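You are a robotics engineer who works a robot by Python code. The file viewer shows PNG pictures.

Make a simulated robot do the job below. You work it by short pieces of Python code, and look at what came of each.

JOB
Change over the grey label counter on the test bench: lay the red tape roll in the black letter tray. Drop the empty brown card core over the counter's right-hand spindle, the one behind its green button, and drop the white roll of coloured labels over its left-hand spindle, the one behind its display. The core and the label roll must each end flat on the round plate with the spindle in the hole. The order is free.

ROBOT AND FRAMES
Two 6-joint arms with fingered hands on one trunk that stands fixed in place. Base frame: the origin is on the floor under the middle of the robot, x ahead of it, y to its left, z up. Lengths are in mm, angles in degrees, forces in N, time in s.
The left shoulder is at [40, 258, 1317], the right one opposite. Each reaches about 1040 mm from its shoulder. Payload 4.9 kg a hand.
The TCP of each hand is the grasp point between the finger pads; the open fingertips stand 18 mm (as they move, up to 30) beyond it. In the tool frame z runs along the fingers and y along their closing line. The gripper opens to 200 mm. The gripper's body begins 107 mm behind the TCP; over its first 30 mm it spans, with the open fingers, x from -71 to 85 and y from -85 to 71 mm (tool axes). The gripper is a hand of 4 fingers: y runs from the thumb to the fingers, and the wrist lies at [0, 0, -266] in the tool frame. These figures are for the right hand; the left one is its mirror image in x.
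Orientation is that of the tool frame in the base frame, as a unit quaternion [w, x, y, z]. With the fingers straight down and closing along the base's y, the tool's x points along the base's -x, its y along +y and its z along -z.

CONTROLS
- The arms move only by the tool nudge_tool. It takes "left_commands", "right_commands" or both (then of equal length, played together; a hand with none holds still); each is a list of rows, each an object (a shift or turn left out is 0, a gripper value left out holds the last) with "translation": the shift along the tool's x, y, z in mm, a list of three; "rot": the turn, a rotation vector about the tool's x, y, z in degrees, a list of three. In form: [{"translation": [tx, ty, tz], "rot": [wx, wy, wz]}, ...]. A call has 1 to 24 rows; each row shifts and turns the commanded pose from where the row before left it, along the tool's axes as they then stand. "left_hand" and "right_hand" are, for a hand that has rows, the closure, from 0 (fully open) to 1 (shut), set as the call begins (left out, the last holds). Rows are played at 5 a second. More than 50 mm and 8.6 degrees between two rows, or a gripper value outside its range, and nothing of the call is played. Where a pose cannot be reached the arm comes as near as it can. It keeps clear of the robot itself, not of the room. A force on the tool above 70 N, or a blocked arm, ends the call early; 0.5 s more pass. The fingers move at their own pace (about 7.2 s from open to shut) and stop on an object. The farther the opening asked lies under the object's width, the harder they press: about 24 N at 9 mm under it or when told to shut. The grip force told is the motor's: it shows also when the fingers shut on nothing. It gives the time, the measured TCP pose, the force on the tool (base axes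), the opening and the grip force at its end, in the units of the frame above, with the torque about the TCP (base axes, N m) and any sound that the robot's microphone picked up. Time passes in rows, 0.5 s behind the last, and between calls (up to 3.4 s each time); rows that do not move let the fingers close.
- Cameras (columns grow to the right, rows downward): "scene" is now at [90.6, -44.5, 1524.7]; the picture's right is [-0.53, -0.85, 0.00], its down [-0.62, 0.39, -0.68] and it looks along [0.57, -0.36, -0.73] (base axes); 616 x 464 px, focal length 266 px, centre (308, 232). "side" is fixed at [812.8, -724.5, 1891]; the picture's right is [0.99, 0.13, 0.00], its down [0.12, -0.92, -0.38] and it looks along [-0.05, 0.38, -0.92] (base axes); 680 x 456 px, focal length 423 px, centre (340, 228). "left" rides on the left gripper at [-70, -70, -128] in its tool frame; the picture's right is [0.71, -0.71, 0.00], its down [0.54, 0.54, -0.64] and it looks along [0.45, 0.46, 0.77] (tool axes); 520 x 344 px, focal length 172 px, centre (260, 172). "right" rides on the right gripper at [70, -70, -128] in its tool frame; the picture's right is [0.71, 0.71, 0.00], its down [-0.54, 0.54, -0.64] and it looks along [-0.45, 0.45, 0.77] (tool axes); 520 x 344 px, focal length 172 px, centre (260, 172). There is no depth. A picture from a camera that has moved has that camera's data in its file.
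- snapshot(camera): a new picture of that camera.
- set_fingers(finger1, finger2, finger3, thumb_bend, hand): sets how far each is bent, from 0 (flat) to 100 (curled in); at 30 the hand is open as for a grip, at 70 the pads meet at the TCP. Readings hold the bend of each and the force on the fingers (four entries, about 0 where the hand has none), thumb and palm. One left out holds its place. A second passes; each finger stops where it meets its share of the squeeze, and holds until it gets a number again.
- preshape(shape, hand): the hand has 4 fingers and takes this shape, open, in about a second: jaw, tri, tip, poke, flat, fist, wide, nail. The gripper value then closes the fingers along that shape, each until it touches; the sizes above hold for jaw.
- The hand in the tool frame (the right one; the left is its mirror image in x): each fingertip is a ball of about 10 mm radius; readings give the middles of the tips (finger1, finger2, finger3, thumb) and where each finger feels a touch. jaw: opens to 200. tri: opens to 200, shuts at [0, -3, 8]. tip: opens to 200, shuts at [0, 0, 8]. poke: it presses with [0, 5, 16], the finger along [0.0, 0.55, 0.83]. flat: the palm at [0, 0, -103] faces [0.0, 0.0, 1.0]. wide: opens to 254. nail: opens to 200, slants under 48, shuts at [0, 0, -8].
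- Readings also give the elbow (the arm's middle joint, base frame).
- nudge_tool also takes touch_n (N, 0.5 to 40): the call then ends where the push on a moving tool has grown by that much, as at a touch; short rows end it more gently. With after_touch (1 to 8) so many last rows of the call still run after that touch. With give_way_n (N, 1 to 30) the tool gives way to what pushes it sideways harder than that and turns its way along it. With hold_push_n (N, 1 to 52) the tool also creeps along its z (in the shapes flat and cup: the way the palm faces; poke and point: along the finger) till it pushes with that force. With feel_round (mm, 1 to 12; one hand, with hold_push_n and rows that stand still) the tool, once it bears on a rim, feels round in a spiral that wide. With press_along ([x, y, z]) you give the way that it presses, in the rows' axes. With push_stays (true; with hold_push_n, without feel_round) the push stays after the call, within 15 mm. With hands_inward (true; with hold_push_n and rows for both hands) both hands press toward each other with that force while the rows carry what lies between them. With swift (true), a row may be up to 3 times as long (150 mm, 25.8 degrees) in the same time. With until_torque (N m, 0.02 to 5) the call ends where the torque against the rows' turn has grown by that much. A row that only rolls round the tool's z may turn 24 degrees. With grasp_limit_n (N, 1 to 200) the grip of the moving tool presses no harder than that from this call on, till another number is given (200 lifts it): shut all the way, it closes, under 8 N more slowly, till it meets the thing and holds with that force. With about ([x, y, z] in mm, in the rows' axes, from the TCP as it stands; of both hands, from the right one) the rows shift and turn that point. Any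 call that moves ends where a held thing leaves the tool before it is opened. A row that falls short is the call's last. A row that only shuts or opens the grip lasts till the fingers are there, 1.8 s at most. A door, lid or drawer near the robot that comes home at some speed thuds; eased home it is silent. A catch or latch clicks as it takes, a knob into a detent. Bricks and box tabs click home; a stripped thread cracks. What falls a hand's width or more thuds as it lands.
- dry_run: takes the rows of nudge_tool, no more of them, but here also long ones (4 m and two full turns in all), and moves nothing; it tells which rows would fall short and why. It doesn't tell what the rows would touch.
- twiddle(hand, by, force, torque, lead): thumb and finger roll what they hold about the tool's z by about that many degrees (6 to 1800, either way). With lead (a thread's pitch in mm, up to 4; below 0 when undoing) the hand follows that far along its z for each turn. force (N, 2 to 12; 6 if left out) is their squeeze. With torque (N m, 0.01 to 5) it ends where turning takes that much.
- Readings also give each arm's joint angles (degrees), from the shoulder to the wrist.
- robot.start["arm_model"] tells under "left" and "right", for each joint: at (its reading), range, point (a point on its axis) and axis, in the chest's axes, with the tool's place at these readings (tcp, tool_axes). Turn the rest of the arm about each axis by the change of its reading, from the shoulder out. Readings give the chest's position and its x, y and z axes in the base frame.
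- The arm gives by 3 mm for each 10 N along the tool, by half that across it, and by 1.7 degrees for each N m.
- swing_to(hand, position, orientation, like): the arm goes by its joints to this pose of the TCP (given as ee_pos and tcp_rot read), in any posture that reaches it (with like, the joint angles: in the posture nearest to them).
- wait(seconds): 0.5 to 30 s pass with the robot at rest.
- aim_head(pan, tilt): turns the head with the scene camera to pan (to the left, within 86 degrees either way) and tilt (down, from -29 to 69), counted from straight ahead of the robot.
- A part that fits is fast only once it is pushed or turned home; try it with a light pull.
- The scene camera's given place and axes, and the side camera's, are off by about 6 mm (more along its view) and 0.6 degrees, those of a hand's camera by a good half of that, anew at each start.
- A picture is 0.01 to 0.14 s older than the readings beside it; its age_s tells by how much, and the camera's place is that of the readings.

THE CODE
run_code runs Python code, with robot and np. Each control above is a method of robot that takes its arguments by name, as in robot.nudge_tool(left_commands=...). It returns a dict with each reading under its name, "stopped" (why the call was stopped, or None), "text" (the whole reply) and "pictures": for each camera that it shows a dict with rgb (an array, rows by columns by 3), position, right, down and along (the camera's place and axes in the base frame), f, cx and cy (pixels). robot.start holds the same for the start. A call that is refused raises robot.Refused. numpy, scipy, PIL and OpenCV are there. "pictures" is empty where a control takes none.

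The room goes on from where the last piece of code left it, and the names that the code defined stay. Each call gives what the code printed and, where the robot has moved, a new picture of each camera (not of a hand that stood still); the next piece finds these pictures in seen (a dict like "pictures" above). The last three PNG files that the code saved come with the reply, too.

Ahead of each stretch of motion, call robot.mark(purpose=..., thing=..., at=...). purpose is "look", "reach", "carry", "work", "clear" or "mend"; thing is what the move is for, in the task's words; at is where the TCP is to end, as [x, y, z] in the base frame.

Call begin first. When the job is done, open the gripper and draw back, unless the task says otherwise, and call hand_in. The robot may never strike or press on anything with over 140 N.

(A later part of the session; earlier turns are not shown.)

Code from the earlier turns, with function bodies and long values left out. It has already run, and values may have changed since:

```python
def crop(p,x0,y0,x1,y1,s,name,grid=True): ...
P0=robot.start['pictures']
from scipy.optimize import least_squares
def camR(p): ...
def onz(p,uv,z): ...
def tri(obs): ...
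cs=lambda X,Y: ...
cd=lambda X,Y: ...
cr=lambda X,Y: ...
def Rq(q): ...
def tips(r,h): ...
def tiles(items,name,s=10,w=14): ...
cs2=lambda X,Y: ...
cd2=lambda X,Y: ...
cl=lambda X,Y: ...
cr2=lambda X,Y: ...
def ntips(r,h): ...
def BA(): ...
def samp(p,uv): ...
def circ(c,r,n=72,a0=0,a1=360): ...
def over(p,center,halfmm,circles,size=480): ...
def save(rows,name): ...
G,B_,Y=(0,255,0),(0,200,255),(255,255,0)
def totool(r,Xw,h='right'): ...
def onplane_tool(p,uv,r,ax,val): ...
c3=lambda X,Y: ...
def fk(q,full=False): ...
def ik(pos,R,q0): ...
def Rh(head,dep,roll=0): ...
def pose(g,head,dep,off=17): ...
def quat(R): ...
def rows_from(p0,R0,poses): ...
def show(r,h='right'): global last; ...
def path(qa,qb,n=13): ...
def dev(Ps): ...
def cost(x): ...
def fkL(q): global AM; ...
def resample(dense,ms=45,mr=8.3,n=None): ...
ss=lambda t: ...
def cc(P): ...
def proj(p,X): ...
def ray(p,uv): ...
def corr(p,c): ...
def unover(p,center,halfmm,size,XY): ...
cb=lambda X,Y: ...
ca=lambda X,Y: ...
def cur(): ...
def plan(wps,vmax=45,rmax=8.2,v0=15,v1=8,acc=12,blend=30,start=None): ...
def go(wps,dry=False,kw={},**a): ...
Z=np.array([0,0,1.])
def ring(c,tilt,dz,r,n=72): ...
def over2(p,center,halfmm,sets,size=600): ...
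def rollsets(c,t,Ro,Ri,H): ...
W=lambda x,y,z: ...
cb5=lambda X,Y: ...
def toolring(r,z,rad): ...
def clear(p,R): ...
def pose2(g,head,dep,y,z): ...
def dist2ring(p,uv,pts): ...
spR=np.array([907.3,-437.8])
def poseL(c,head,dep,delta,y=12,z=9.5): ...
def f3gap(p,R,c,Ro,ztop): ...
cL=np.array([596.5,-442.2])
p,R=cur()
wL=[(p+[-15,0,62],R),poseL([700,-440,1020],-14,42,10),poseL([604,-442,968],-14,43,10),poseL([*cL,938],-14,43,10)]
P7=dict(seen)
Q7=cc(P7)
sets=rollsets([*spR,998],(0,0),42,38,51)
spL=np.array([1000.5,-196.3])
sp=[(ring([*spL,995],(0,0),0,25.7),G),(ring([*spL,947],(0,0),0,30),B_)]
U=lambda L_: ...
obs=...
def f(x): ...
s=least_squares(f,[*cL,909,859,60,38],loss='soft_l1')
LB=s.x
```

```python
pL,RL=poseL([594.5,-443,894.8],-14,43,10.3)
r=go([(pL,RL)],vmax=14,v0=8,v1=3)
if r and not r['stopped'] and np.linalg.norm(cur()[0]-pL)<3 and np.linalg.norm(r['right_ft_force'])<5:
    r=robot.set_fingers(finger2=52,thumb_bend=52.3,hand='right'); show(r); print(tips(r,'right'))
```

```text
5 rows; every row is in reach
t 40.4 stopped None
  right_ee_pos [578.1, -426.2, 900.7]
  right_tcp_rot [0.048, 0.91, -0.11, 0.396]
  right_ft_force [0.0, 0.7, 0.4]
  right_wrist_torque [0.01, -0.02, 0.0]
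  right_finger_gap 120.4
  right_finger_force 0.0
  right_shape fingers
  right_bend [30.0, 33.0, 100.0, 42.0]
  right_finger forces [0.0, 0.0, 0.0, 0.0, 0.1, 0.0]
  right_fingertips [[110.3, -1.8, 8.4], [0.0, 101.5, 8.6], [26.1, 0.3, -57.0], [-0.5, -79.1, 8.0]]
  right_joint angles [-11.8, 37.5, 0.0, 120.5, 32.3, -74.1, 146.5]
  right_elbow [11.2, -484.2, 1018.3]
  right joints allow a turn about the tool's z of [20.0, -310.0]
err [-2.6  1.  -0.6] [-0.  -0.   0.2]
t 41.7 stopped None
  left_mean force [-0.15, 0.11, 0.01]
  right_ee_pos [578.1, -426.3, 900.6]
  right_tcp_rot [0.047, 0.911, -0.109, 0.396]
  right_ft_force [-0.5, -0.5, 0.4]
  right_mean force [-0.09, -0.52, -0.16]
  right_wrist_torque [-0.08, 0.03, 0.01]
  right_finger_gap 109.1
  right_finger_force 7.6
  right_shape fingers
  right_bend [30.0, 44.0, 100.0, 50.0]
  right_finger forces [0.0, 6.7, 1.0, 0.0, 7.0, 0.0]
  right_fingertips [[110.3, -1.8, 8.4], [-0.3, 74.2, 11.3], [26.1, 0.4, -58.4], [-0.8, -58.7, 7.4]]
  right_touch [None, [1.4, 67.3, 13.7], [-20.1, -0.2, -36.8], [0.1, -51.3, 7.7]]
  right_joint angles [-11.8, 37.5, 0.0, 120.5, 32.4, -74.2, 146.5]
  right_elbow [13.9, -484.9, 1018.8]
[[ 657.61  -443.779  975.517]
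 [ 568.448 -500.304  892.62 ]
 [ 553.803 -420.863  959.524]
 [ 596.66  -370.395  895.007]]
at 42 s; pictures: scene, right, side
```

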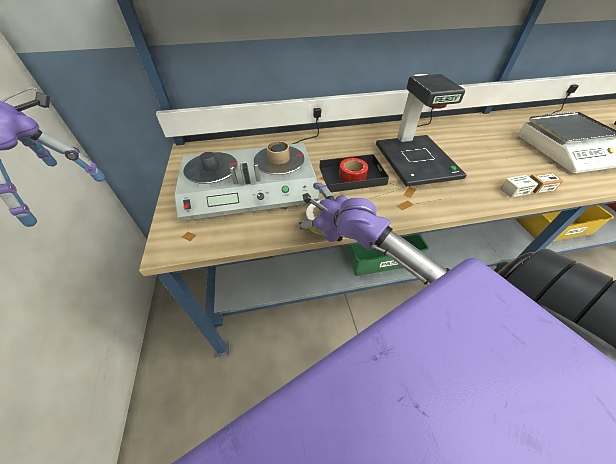

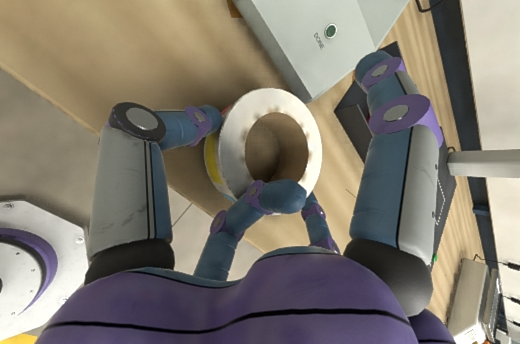

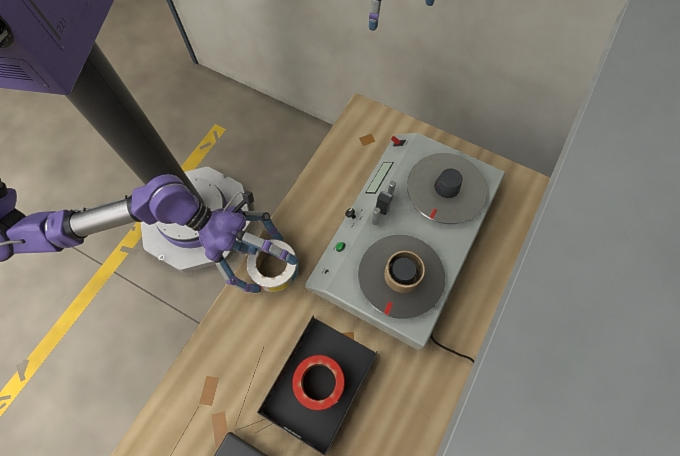

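```python
P8=dict(seen); r8=last
robot.mark(purpose='carry',thing='white roll of coloured labels',at=poseL([*spL,983],-3,43,12)[0].tolist())
p,R=cur()
r=go([(p+[3,1,45],R)],vmax=15,v0=2,acc=3,v1=6)
```

```text
7 rows; every row is in reach
t 43.6 stopped None
  right_ee_pos [583.7, -424.9, 945.1]
  right_tcp_rot [0.047, 0.911, -0.11, 0.396]
  right_ft_force [-0.2, -0.1, -2.4]
  right_wrist_torque [0.03, 0.04, -0.01]
  right_finger_gap 107.7
  right_finger_force 10.2
  right_shape fingers
  right_bend [30.0, 43.0, 100.0, 52.0]
  right_finger forces [0.0, 8.9, 1.0, 0.0, 9.9, 0.1]
  right_fingertips [[110.3, -1.8, 8.4], [-1.1, 75.5, 12.1], [25.2, -0.1, -59.8], [0.0, -54.9, 8.0]]
  right_touch [None, [-0.2, 69.0, 14.2], [-20.0, 1.2, -35.5], [-0.2, -47.5, 8.5]]
  right_joint angles [-9.1, 42.8, 0.0, 123.9, 38.9, -80.5, 151.7]
  right_elbow [29.8, -511.6, 1042.7]
  right joints allow a turn about the tool's z of [20.0, -320.0]
err [ 2.6  0.4 -0.5] [ 0.  -0.  -0.1]
at 44 s; pictures: scene, right, side
```

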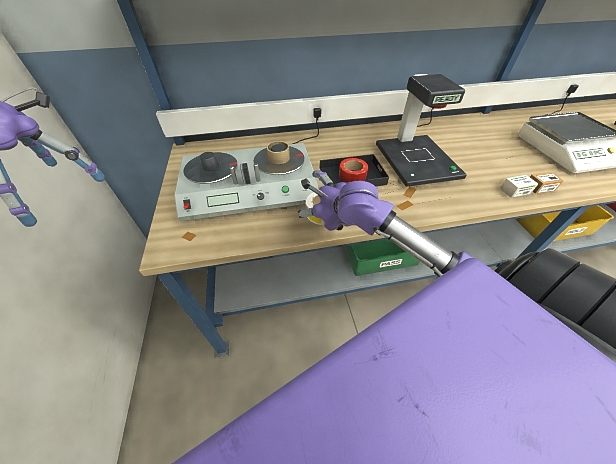

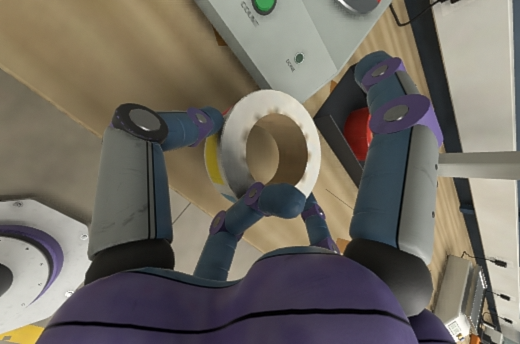

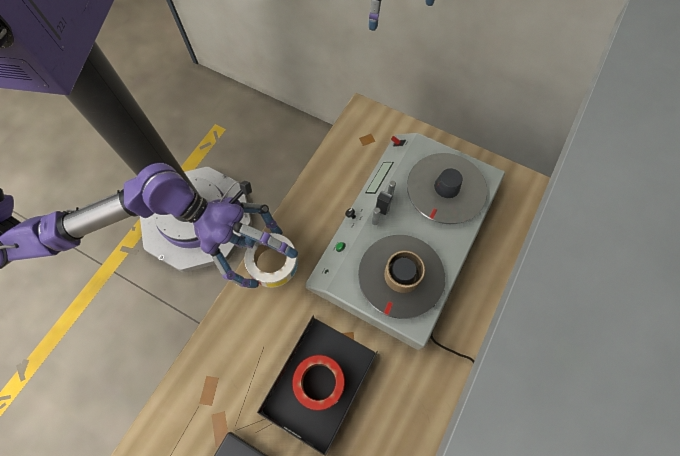

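```python
P9=dict(seen); r9=last
a=crop(P8['right'],180,70,350,240,4,'a.png'); b=crop(P9['right'],180,70,350,240,4,'a.png'); save([[a,b]],'a.png')
```

```text
at 44 s; pictures: a.png
```

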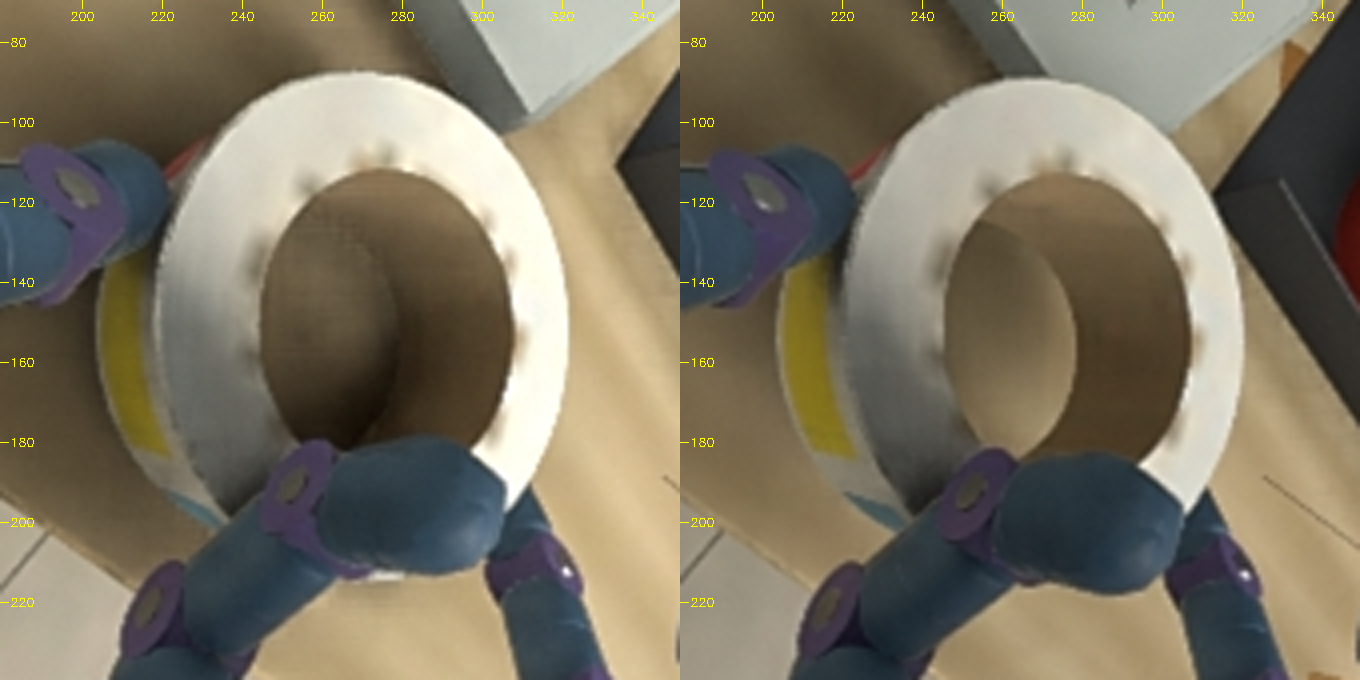

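```python
V=lambda L_,ox=0:np.array([[180+(x-ox)/4,70+y/4] for x,y in L_])
def fitroll(obs,x0,Ro=60.2,Ri=37.8,H=49):
    def f(x):
        M={'to':(0,Ro),'ti':(0,Ri),'bo':(-H,Ro),'bi':(-H,Ri)}
        return np.concatenate([dist2ring(p,uv,ring(x[:3],x[3:],*M[k],360)) for p,uv,k in obs])
    s=least_squares(f,x0,loss='soft_l1'); print('top',s.x.round(1),'bottom',ring(s.x[:3],s.x[3:],-H,0)[0].round(1),np.abs(s.fun).max().round(2)); return s.x
q8=cc(P8)['right'];q9=cc(P9)['right']
x8=fitroll([(q8,V([(360,71),(450,96),(520,170),(560,265),(568,340),(545,460),(158,330),(200,165),(260,100)]),'to'),(q8,V([(385,168),(470,215),(513,340),(490,425),(260,330),(290,225),(290,425)]),'ti'),(q8,V([(97,330),(125,450),(175,502)]),'bo'),(q8,V([(398,335),(370,250)]),'bi')],[594,-443,908,0,0])
x9=fitroll([(q9,V([(1035,77),(1125,103),(1195,175),(1235,268),(1243,340),(1220,460),(845,330),(885,165),(945,103)],680),'to'),(q9,V([(1065,171),(1150,220),(1191,340),(1168,430),(944,330),(972,225),(975,430)],680),'ti'),(q9,V([(777,330),(805,450),(855,505)],680),'bo'),(q9,V([(1077,350),(1040,255),(1055,430),(990,222)],680),'bi')],[600,-443,952,0,0])
cT=totool(r9,ring(x9[:3],x9[3:],-49,0)[0]); print(cT)
def poseB(b,head,dep):
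    R=Rh(head,dep); return np.array(b,float)-R.apply(cT),R
wB=[poseB([630,-425,985],-13,42.5),poseB([730,-362,1042],-10,42),poseB([990,-202,1042],-3,41.5),poseB([*spL,1010],-3,41.5)]
go(wB,dry=True,vmax=36,v0=8,acc=7,blend=25); print([(p+R.apply(cT)).round(0).tolist() for p,R in plan(wB,vmax=36,v0=8,acc=7,blend=25)])
```

```text
top [ 598.3 -439.2  906.8    0.3    0.9] bottom [ 597.5 -439.   857.8] 0.98
top [ 602.3 -440.7  950.6    0.9    2.7] bottom [ 600.  -439.9  901.7] 0.75
[-18.506  10.804  43.806]
21 rows; every row is in reach
[ 587. -423.  955.] [ 0.71 -0.17 -0.68]
[ 593. -420.  971.] [ 0.71 -0.17 -0.68]
[ 601. -416.  993.] [ 0.72 -0.17 -0.68]
[ 612. -410. 1020.] [ 0.72 -0.17 -0.68]
[ 634. -397. 1040.] [ 0.72 -0.16 -0.67]
[ 660. -381. 1055.] [ 0.72 -0.15 -0.67]
[ 686. -364. 1070.] [ 0.73 -0.14 -0.67]
[ 713. -347. 1082.] [ 0.73 -0.13 -0.67]
[ 742. -330. 1085.] [ 0.73 -0.12 -0.67]
[ 771. -312. 1085.] [ 0.74 -0.11 -0.67]
[ 801. -294. 1085.] [ 0.74 -0.1  -0.67]
[ 830. -276. 1085.] [ 0.74 -0.09 -0.67]
[ 859. -258. 1085.] [ 0.74 -0.08 -0.67]
[ 886. -241. 1085.] [ 0.74 -0.07 -0.66]
[ 911. -226. 1085.] [ 0.75 -0.06 -0.66]
[ 932. -213. 1085.] [ 0.75 -0.05 -0.66]
[ 951. -202. 1085.] [ 0.75 -0.05 -0.66]
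[ 964. -194. 1080.] [ 0.75 -0.04 -0.66]
[ 973. -189. 1072.] [ 0.75 -0.04 -0.66]
[ 978. -186. 1062.] [ 0.75 -0.04 -0.66]
[ 981. -184. 1053.] [ 0.75 -0.04 -0.66]
[[604.0, -438.0, 912.0], [609.0, -435.0, 928.0], [617.0, -431.0, 950.0], [629.0, -425.0, 976.0], [651.0, -412.0, 997.0], [677.0, -395.0, 1012.0], [704.0, -379.0, 1027.0], [731.0, -361.0, 1039.0], [760.0, -344.0, 1042.0], [790.0, -325.0, 1042.0], [819.0, -307.0, 1042.0], [849.0, -289.0, 1042.0], [878.0, -271.0, 1042.0], [906.0, -254.0, 1042.0], [930.0, -239.0, 1042.0], [952.0, -225.0, 1042.0], [971.0, -214.0, 1042.0], [984.0, -206.0, 1037.0], [993.0, -200.0, 1029.0], [998.0, -198.0, 1019.0], [1001.0, -196.0, 1010.0]]
at 44 s; pictures: scene, side
```

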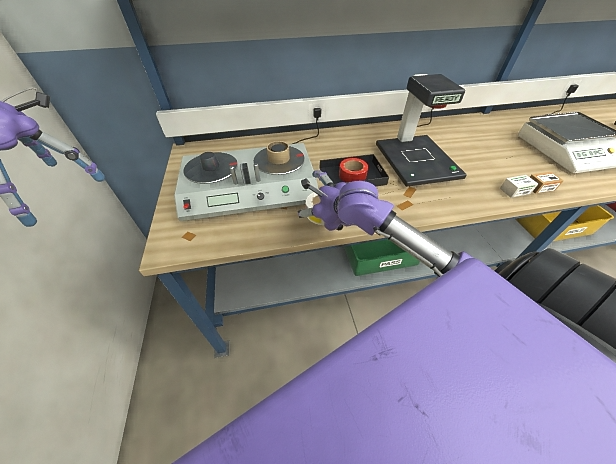

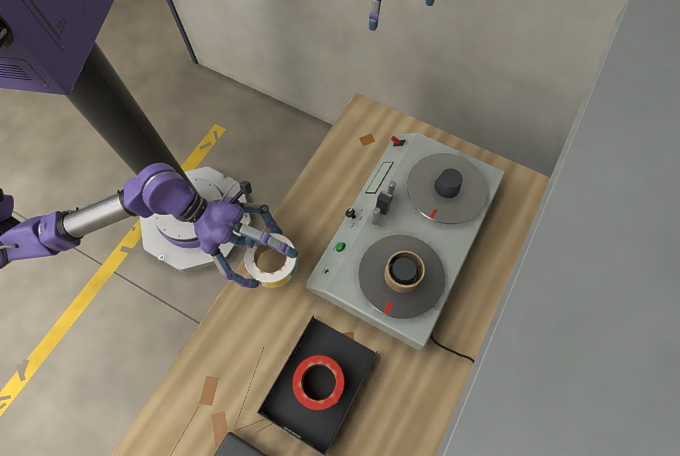

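```python
wB[-1]=poseB([*spL,1013],-3,40.5)
r=go(wB,vmax=36,v0=8,acc=7,blend=25)
```

```text
21 rows; every row is in reach
t 48.2 stopped None
  right_ee_pos [979.6, -186.9, 1053.3]
  right_tcp_rot [0.012, 0.91, -0.025, 0.414]
  right_ft_force [-0.7, 0.0, -2.5]
  right_wrist_torque [0.02, 0.04, -0.01]
  right_finger_gap 107.4
  right_finger_force 10.3
  right_shape fingers
  right_bend [30.0, 42.0, 100.0, 52.0]
  right_finger forces [0.0, 9.3, 1.0, 0.0, 9.9, 0.0]
  right_fingertips [[110.3, -1.8, 8.4], [-1.0, 78.1, 12.6], [25.8, 0.4, -57.1], [-0.6, -53.7, 8.1]]
  right_touch [None, [1.3, 70.9, 14.3], [-20.0, 1.6, -35.9], [-0.4, -46.7, 8.6]]
  right_joint angles [63.3, -6.9, 0.0, 38.3, 5.5, -62.5, 117.4]
  right_elbow [387.9, -213.9, 1180.1]
  right joints allow a turn about the tool's z of [50.0, -290.0]
err [-0.2 -2.5 -2.2] [-0.   0.6 -0.2]
at 48 s; pictures: scene, right, side
```

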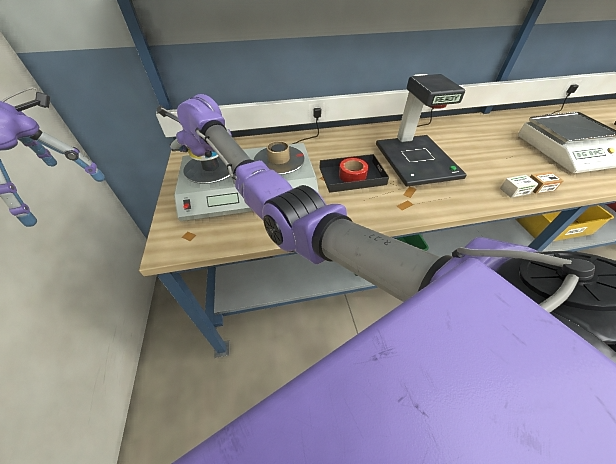

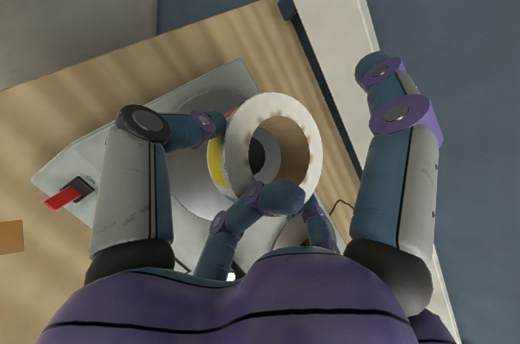

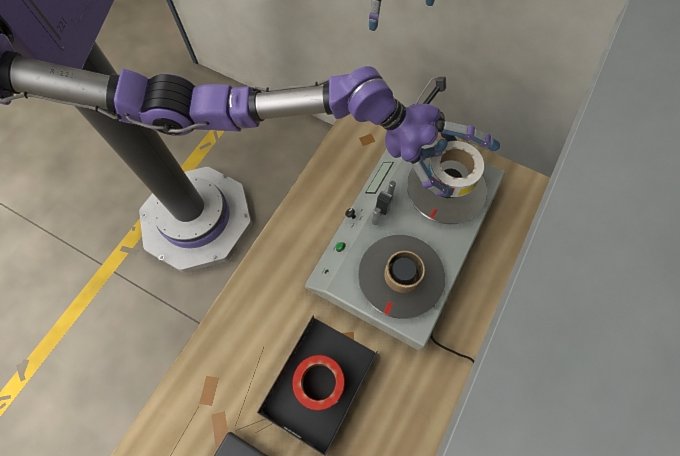

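```python
P10=dict(seen); r10=last; Q10=cc(P10)
b=crop(P10['right'],180,70,350,240,4,'a.png')
p,R=cur(); bb=p+R.apply(cT); print(bb)
sets=rollsets(bb+[0,0,49],(0,0),60.2,37.8,49)+[(ring([*spL,995],(0,0),0,25.7),Y),(ring([*spL,947],(0,0),0,98),Y)]
save([[over2(Q10[k],bb,100,sets,520) for k in ('right','side','scene')]],'b.png')
```

```text
[ 999.832 -198.892 1010.58 ]
at 48 s; pictures: a.png, b.png
```

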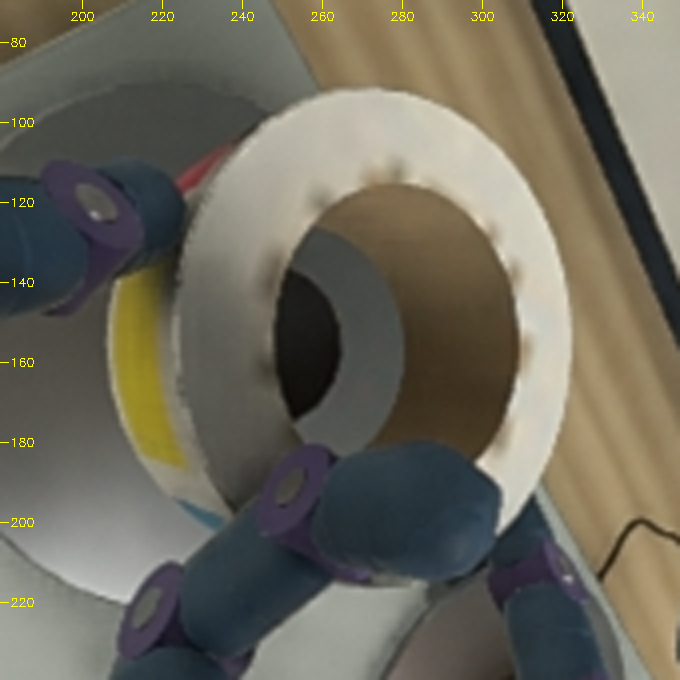

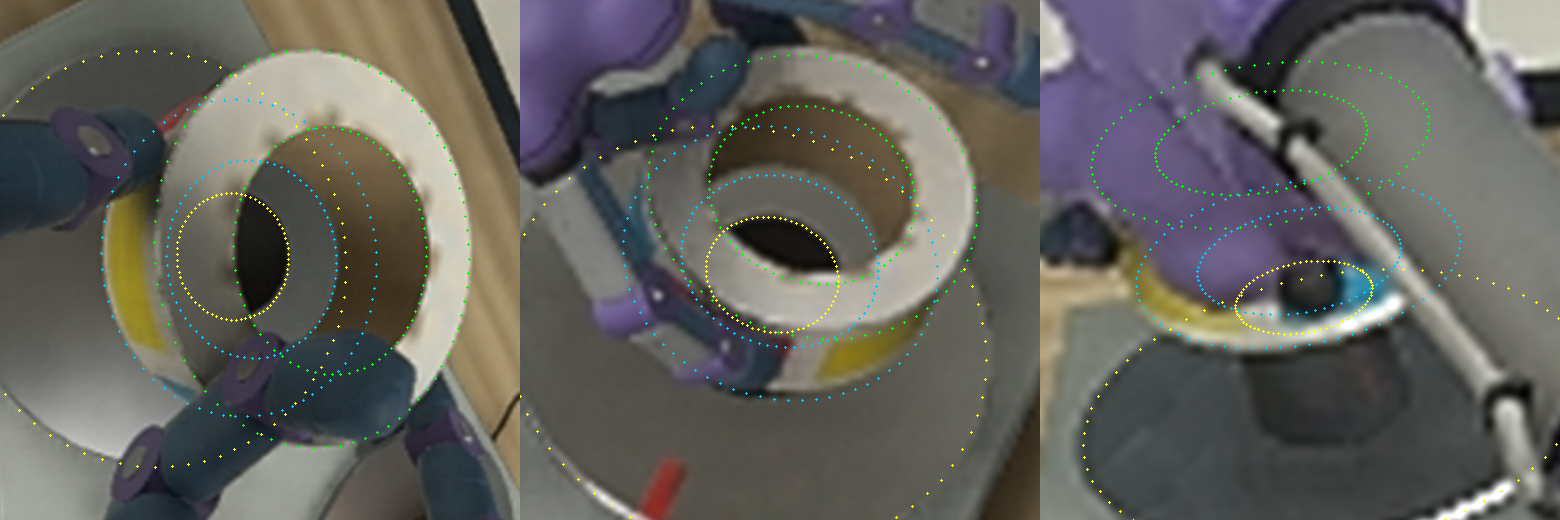

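```python
p,R=cur(); dxy=np.array([0.8,1.6,0])
ps=[(p+dxy*min(1,d/10)-Z*d,R) for d in (5,10,15,20,25,30,35,40,45,50,55,59,62,65,68,70)]
rows=rows_from(p,R,ps); t=robot.dry_run(right_commands=rows)['text']; print(t,clear(*ps[-1]))
if 'every row' in t and clear(*ps[-1])>5:
    r=robot.nudge_tool(right_commands=rows,touch_n=3.5); show(r)
    p,R=cur(); print(p+R.apply(cT))
```

```text
every row is in reach
right fingertips at the last pose, as now bent (base frame): [[1059.0, -188.0, 1061.0], [986.0, -262.0, 975.0], [954.0, -182.0, 1040.0], [990.0, -130.0, 978.0]] 6.3596665611211565
t 52.0 stopped stopped in row 16 (right hand): the force on the tool changed by as much as was asked; the commanded pose now lies on the row's line, as far along as the tool got
  right_ee_pos [981.9, -184.0, 988.7]
  right_tcp_rot [0.012, 0.91, -0.025, 0.414]
  right_ft_force [1.0, -0.9, -1.5]
  right_wrist_torque [-0.02, 0.08, 0.01]
  right_finger_gap 109.5
  right_finger_force 7.9
  right_shape fingers
  right_bend [30.0, 44.0, 100.0, 50.0]
  right_finger forces [0.0, 6.8, 1.4, 0.0, 7.3, 0.0]
  right_fingertips [[110.3, -1.8, 8.4], [0.1, 71.6, 13.0], [25.7, 0.2, -57.0], [0.2, -59.6, 8.2]]
  right_touch [None, [0.6, 65.1, 14.5], [-19.0, 0.1, -35.7], [0.4, -51.8, 7.7]]
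  right_joint angles [62.6, -6.7, 0.0, 30.1, 0.9, -52.2, 116.6]
  right_elbow [384.7, -212.5, 1177.2]
  right joints allow a turn about the tool's z of [50.0, -280.0]
  stopped in row 16 (right hand) the force on the tool changed by as much as was asked; the commanded pose now lies on the row's line, as far along as the tool got
[1002.132 -195.992  945.98 ]
at 52 s; pictures: scene, right, side
```

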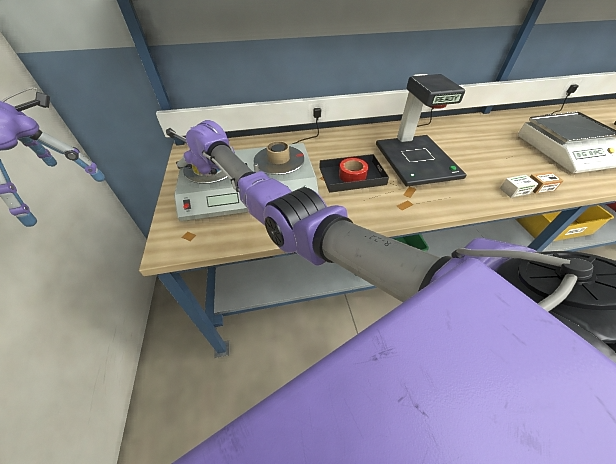

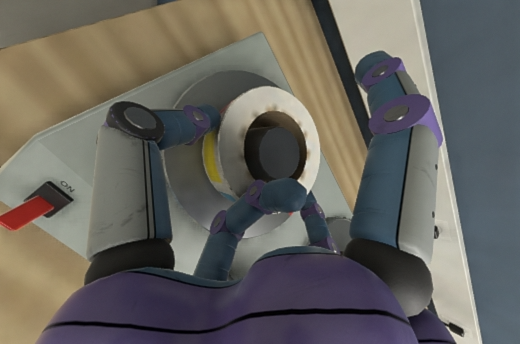

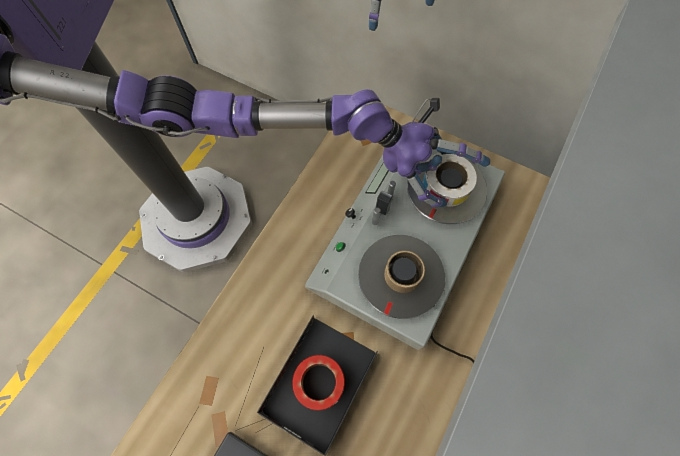

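```python
p,R=cur(); pE=np.array([800,-190,1130.])
robot.mark(purpose='clear',thing='white roll of coloured labels',at=pE.tolist())
r=robot.set_fingers(finger2=30,thumb_bend=30,hand='right'); show(r)
if max(r['right_finger forces'][1],r['right_finger forces'][4])<.5:
    p,R=cur(); r=go([(p+[-22,0,60],R),(pE,R)],v0=8,blend=25,vmax=40)
```

```text
t 53.2 stopped None
  left_mean force [0.08, 0.15, -0.11]
  right_ee_pos [981.4, -183.2, 989.0]
  right_tcp_rot [0.012, 0.91, -0.024, 0.414]
  right_ft_force [-0.7, 1.1, 1.1]
  right_mean force [-0.21, -0.09, 0.33]
  right_wrist_torque [-0.02, 0.0, -0.03]
  right_finger_gap 127.5
  right_finger_force 0.1
  right_shape fingers
  right_bend [30.0, 34.0, 100.0, 44.0]
  right_finger forces [0.0, 0.0, 1.1, 0.0, 0.0, 0.0]
  right_fingertips [[110.3, -1.8, 8.4], [-0.9, 99.1, 11.3], [26.7, 0.3, -56.5], [-0.4, -91.0, 10.4]]
  right_touch [None, None, [-18.4, 0.4, -36.0], None]
  right_joint angles [62.7, -6.7, 0.0, 29.9, 0.8, -51.9, 116.5]
  right_elbow [384.7, -212.5, 1177.2]
10 rows; every row is in reach
t 55.7 stopped None
  right_ee_pos [799.8, -191.0, 1127.8]
  right_tcp_rot [0.011, 0.909, -0.024, 0.416]
  right_ft_force [0.1, -0.1, 0.4]
  right_wrist_torque [-0.02, 0.04, -0.01]
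  right_finger_gap 144.3
  right_finger_force 0.1
  right_shape fingers
  right_bend [30.0, 30.0, 100.0, 30.0]
  right_finger forces [0.0, 0.0, 0.1, 0.0, 0.0, 0.0]
  right_fingertips [[110.3, -1.8, 8.4], [-0.9, 109.3, 9.1], [25.4, -0.3, -56.3], [0.7, -116.1, 6.8]]
  right_joint angles [37.8, -12.4, 0.0, 96.3, 17.2, -102.1, 122.6]
  right_elbow [291.3, -175.4, 1049.9]
  right joints allow a turn about the tool's z of [50.0, -290.0]
err [-0.2 -1.  -2.2] [ 0.1 -0.3  0. ]
at 56 s; pictures: scene, right, side
```

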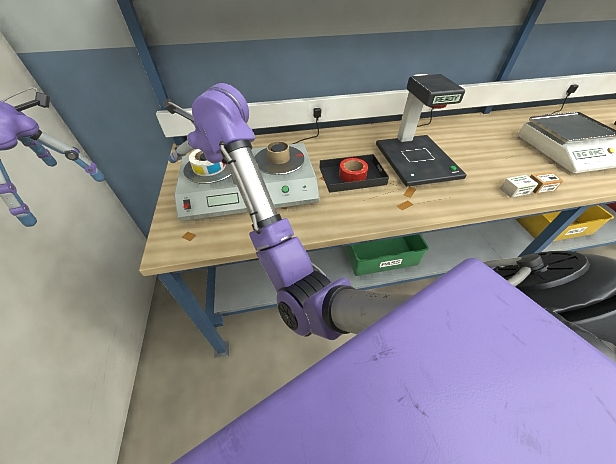

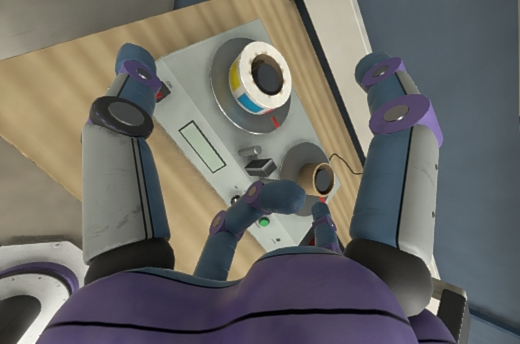

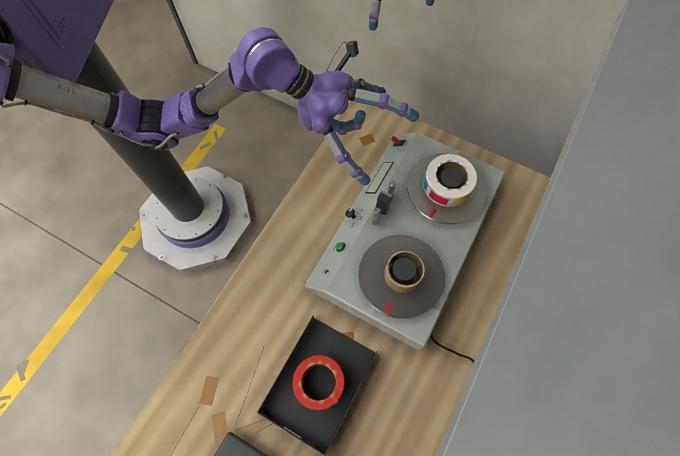

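```python
PE=dict(seen); QE=cc(PE)
sets=rollsets([*spL,996],(0,0),60.2,37.8,49)
save([[over2(QE[k],[*spL,970],110,sets,500) for k in ('right','side','scene')]],'a.png')
a=crop(P0['side'],245,120,515,456,3,'b.png'); b=crop(PE['side'],245,120,515,456,3,'b.png'); save([[a,b]],'b.png')
a=crop(P0['scene'],165,125,400,230,5,'c.png'); b=crop(PE['scene'],165,125,400,230,5,'c.png'); save([[a],[b]],'c.png')
```

```text
at 56 s; pictures: a.png, b.png, c.png
```

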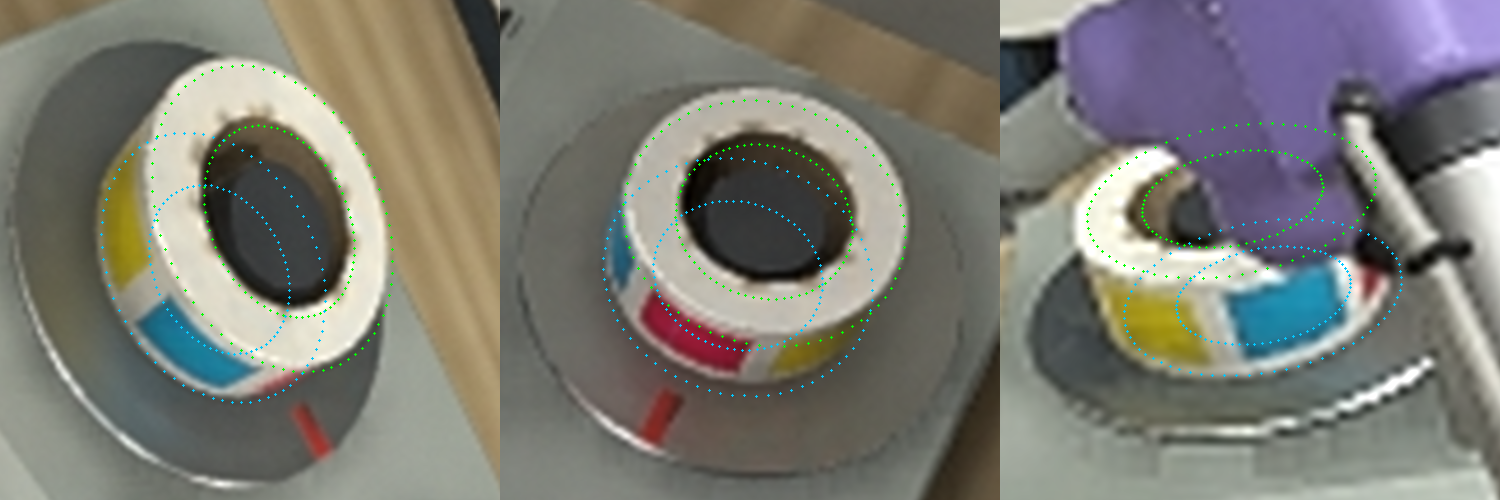

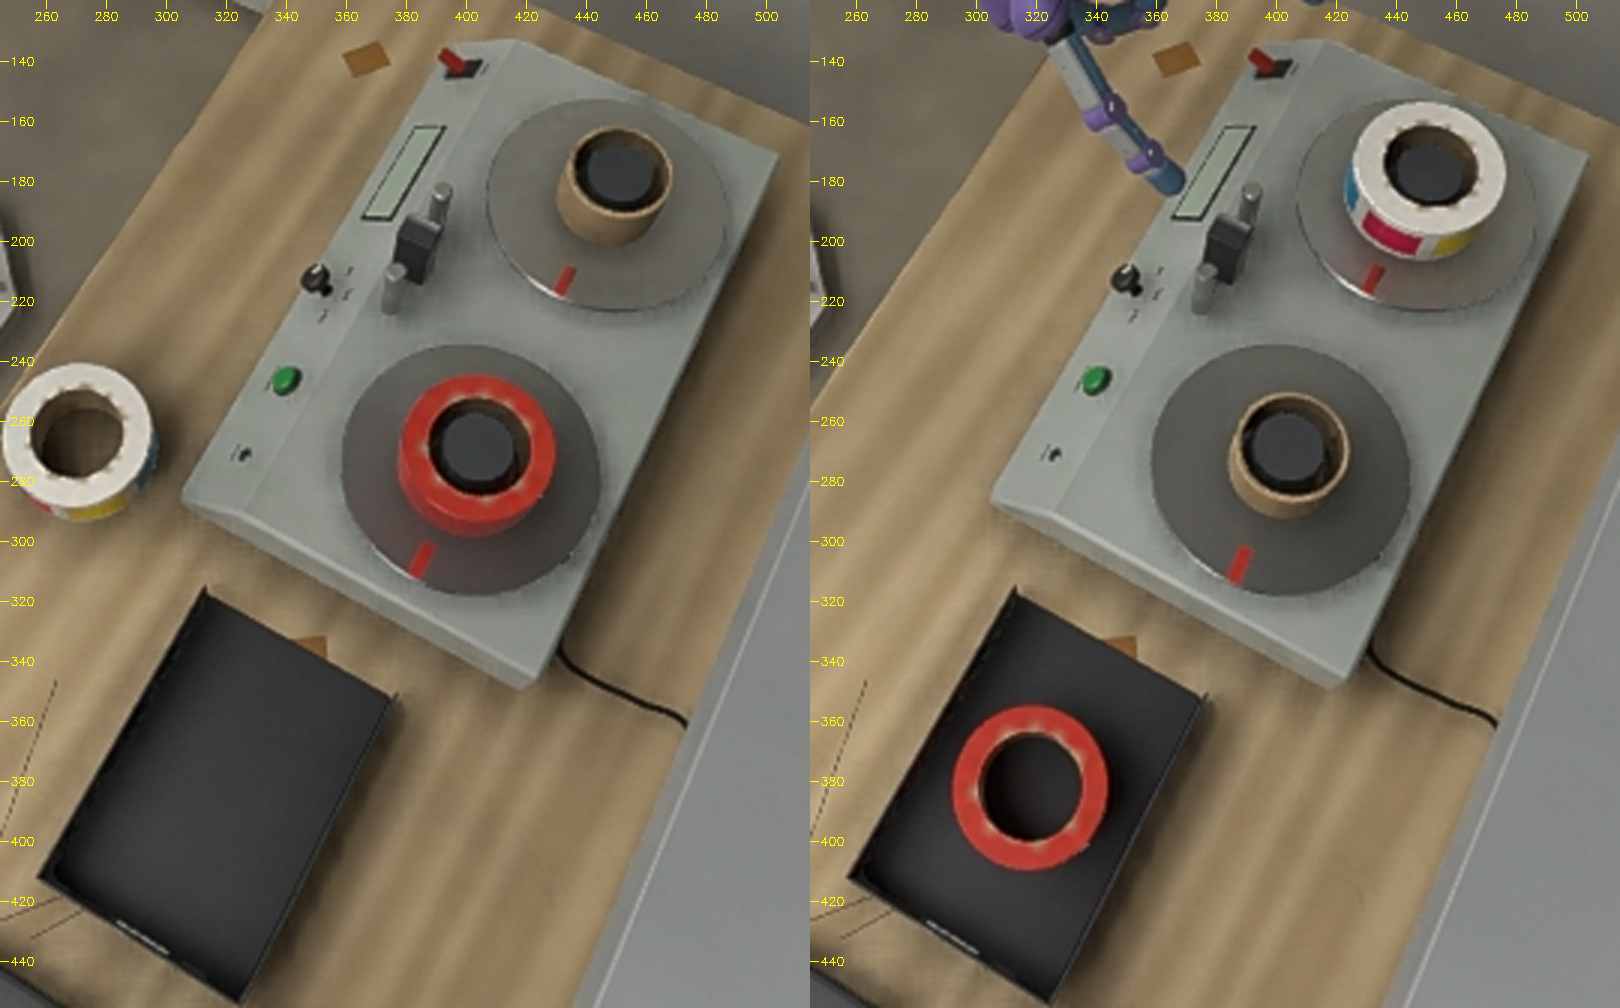

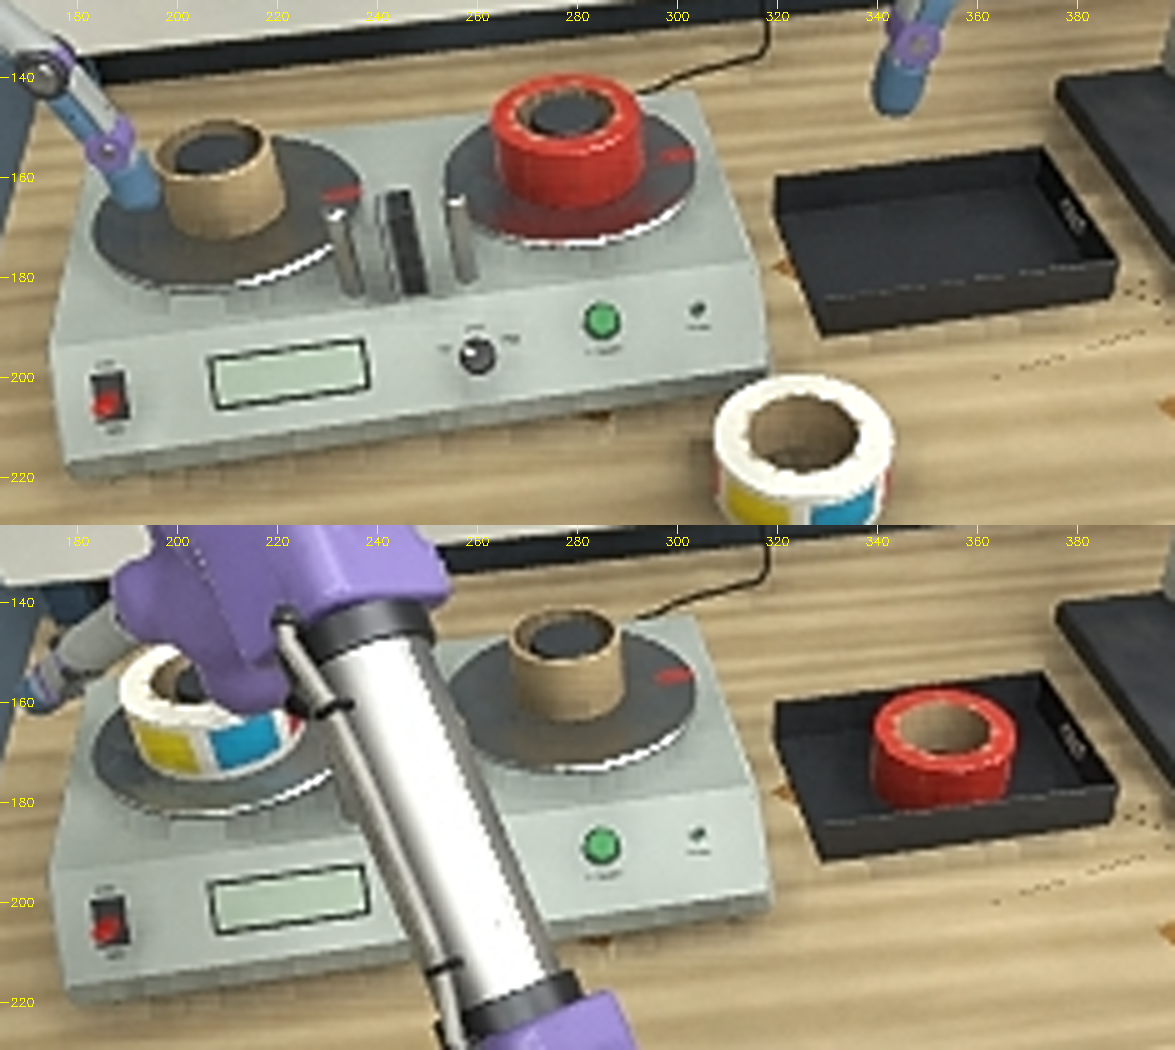

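```python
U=lambda k,L_,ox:np.array([unover(QE[k],[*spL,970],110,500,(x-ox,y)) for x,y in L_])
xE=fitroll([(QE['right'],U('right',[(237,58),(320,98),(375,190),(388,262),(360,345),(310,368),(170,95)],0),'to'),
(QE['right'],U('right',[(252,117),(201,180),(352,250),(305,310)],0),'ti'),
(QE['right'],U('right',[(98,225),(125,318),(180,378),(235,396)],0),'bo'),
(QE['side'],U('side',[(760,87),(622,200),(908,220),(775,334),(665,120),(865,125)],500),'to'),
(QE['side'],U('side',[(765,131),(682,200),(856,215),(770,283)],500),'ti'),
(QE['side'],U('side',[(755,383),(606,250),(660,348)],500),'bo'),
(QE['scene'],U('scene',[(1205,378),(1130,358),(1320,352)],1000),'bo'),
(QE['scene'],U('scene',[(1073,215),(1115,160)],1000),'to')],[1001,-190,996,0,0])
if abs(xE[2]-996)<4 and np.hypot(*xE[3:])<3:
    robot.mark(purpose='clear',thing='white roll of coloured labels',at=cur()[0].tolist())
    r=robot.preshape(shape='jaw',hand='right'); show(r)
```

```text
top [1000.2 -192.6  999.     1.2    1.1] bottom [ 999.3 -191.6  950. ] 1.24
t 56.6 stopped None
  right_ee_pos [800.0, -191.0, 1127.7]
  right_tcp_rot [0.011, 0.909, -0.024, 0.416]
  right_ft_force [0.4, -0.8, 0.6]
  right_wrist_torque [0.0, 0.05, 0.0]
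  right_finger_gap 198.4
  right_finger_force 0.1
  right_shape jaw
  right_bend [30.0, 30.0, 30.0, 30.0]
  right_finger forces [0.0, 0.0, 0.1, 0.0, 0.0, 0.1]
  right_fingertips [[110.3, -1.8, 8.4], [0.2, 110.0, 8.1], [-108.6, -0.1, 9.4], [-0.8, -112.4, 7.8]]
  right_joint angles [37.9, -12.4, 0.0, 96.1, 17.2, -102.2, 122.6]
  right_elbow [288.8, -177.7, 1047.5]
at 57 s; pictures: scene, right, side
```

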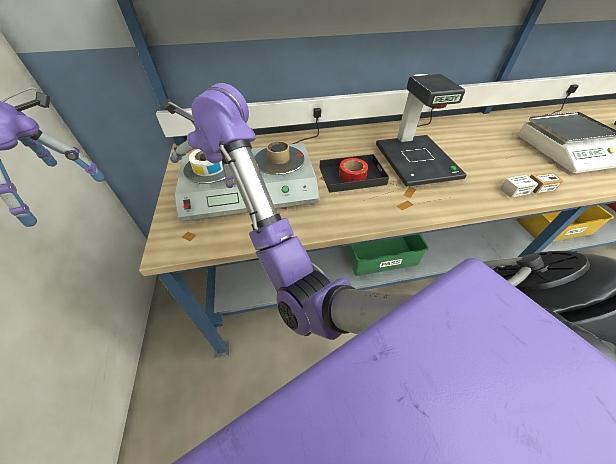

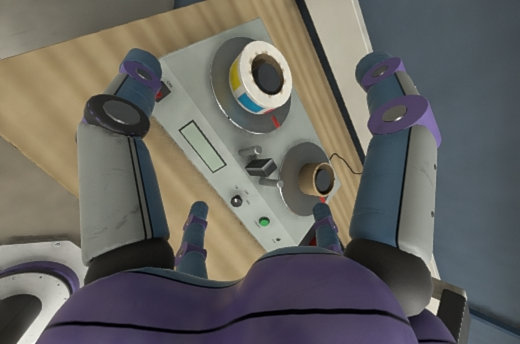

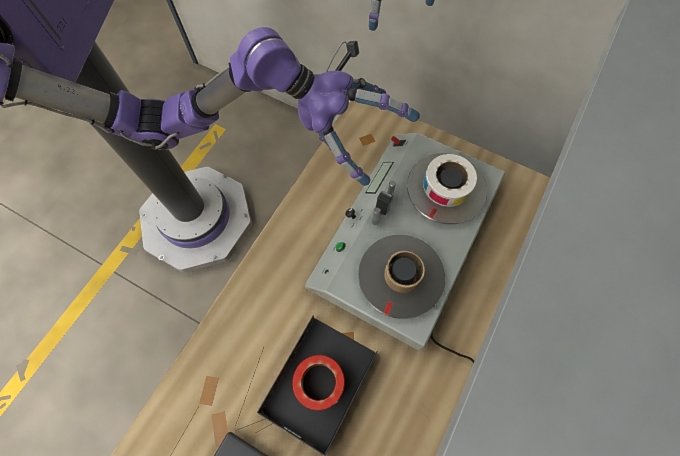

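Request:
hand_in()

```text
Handed in.
```

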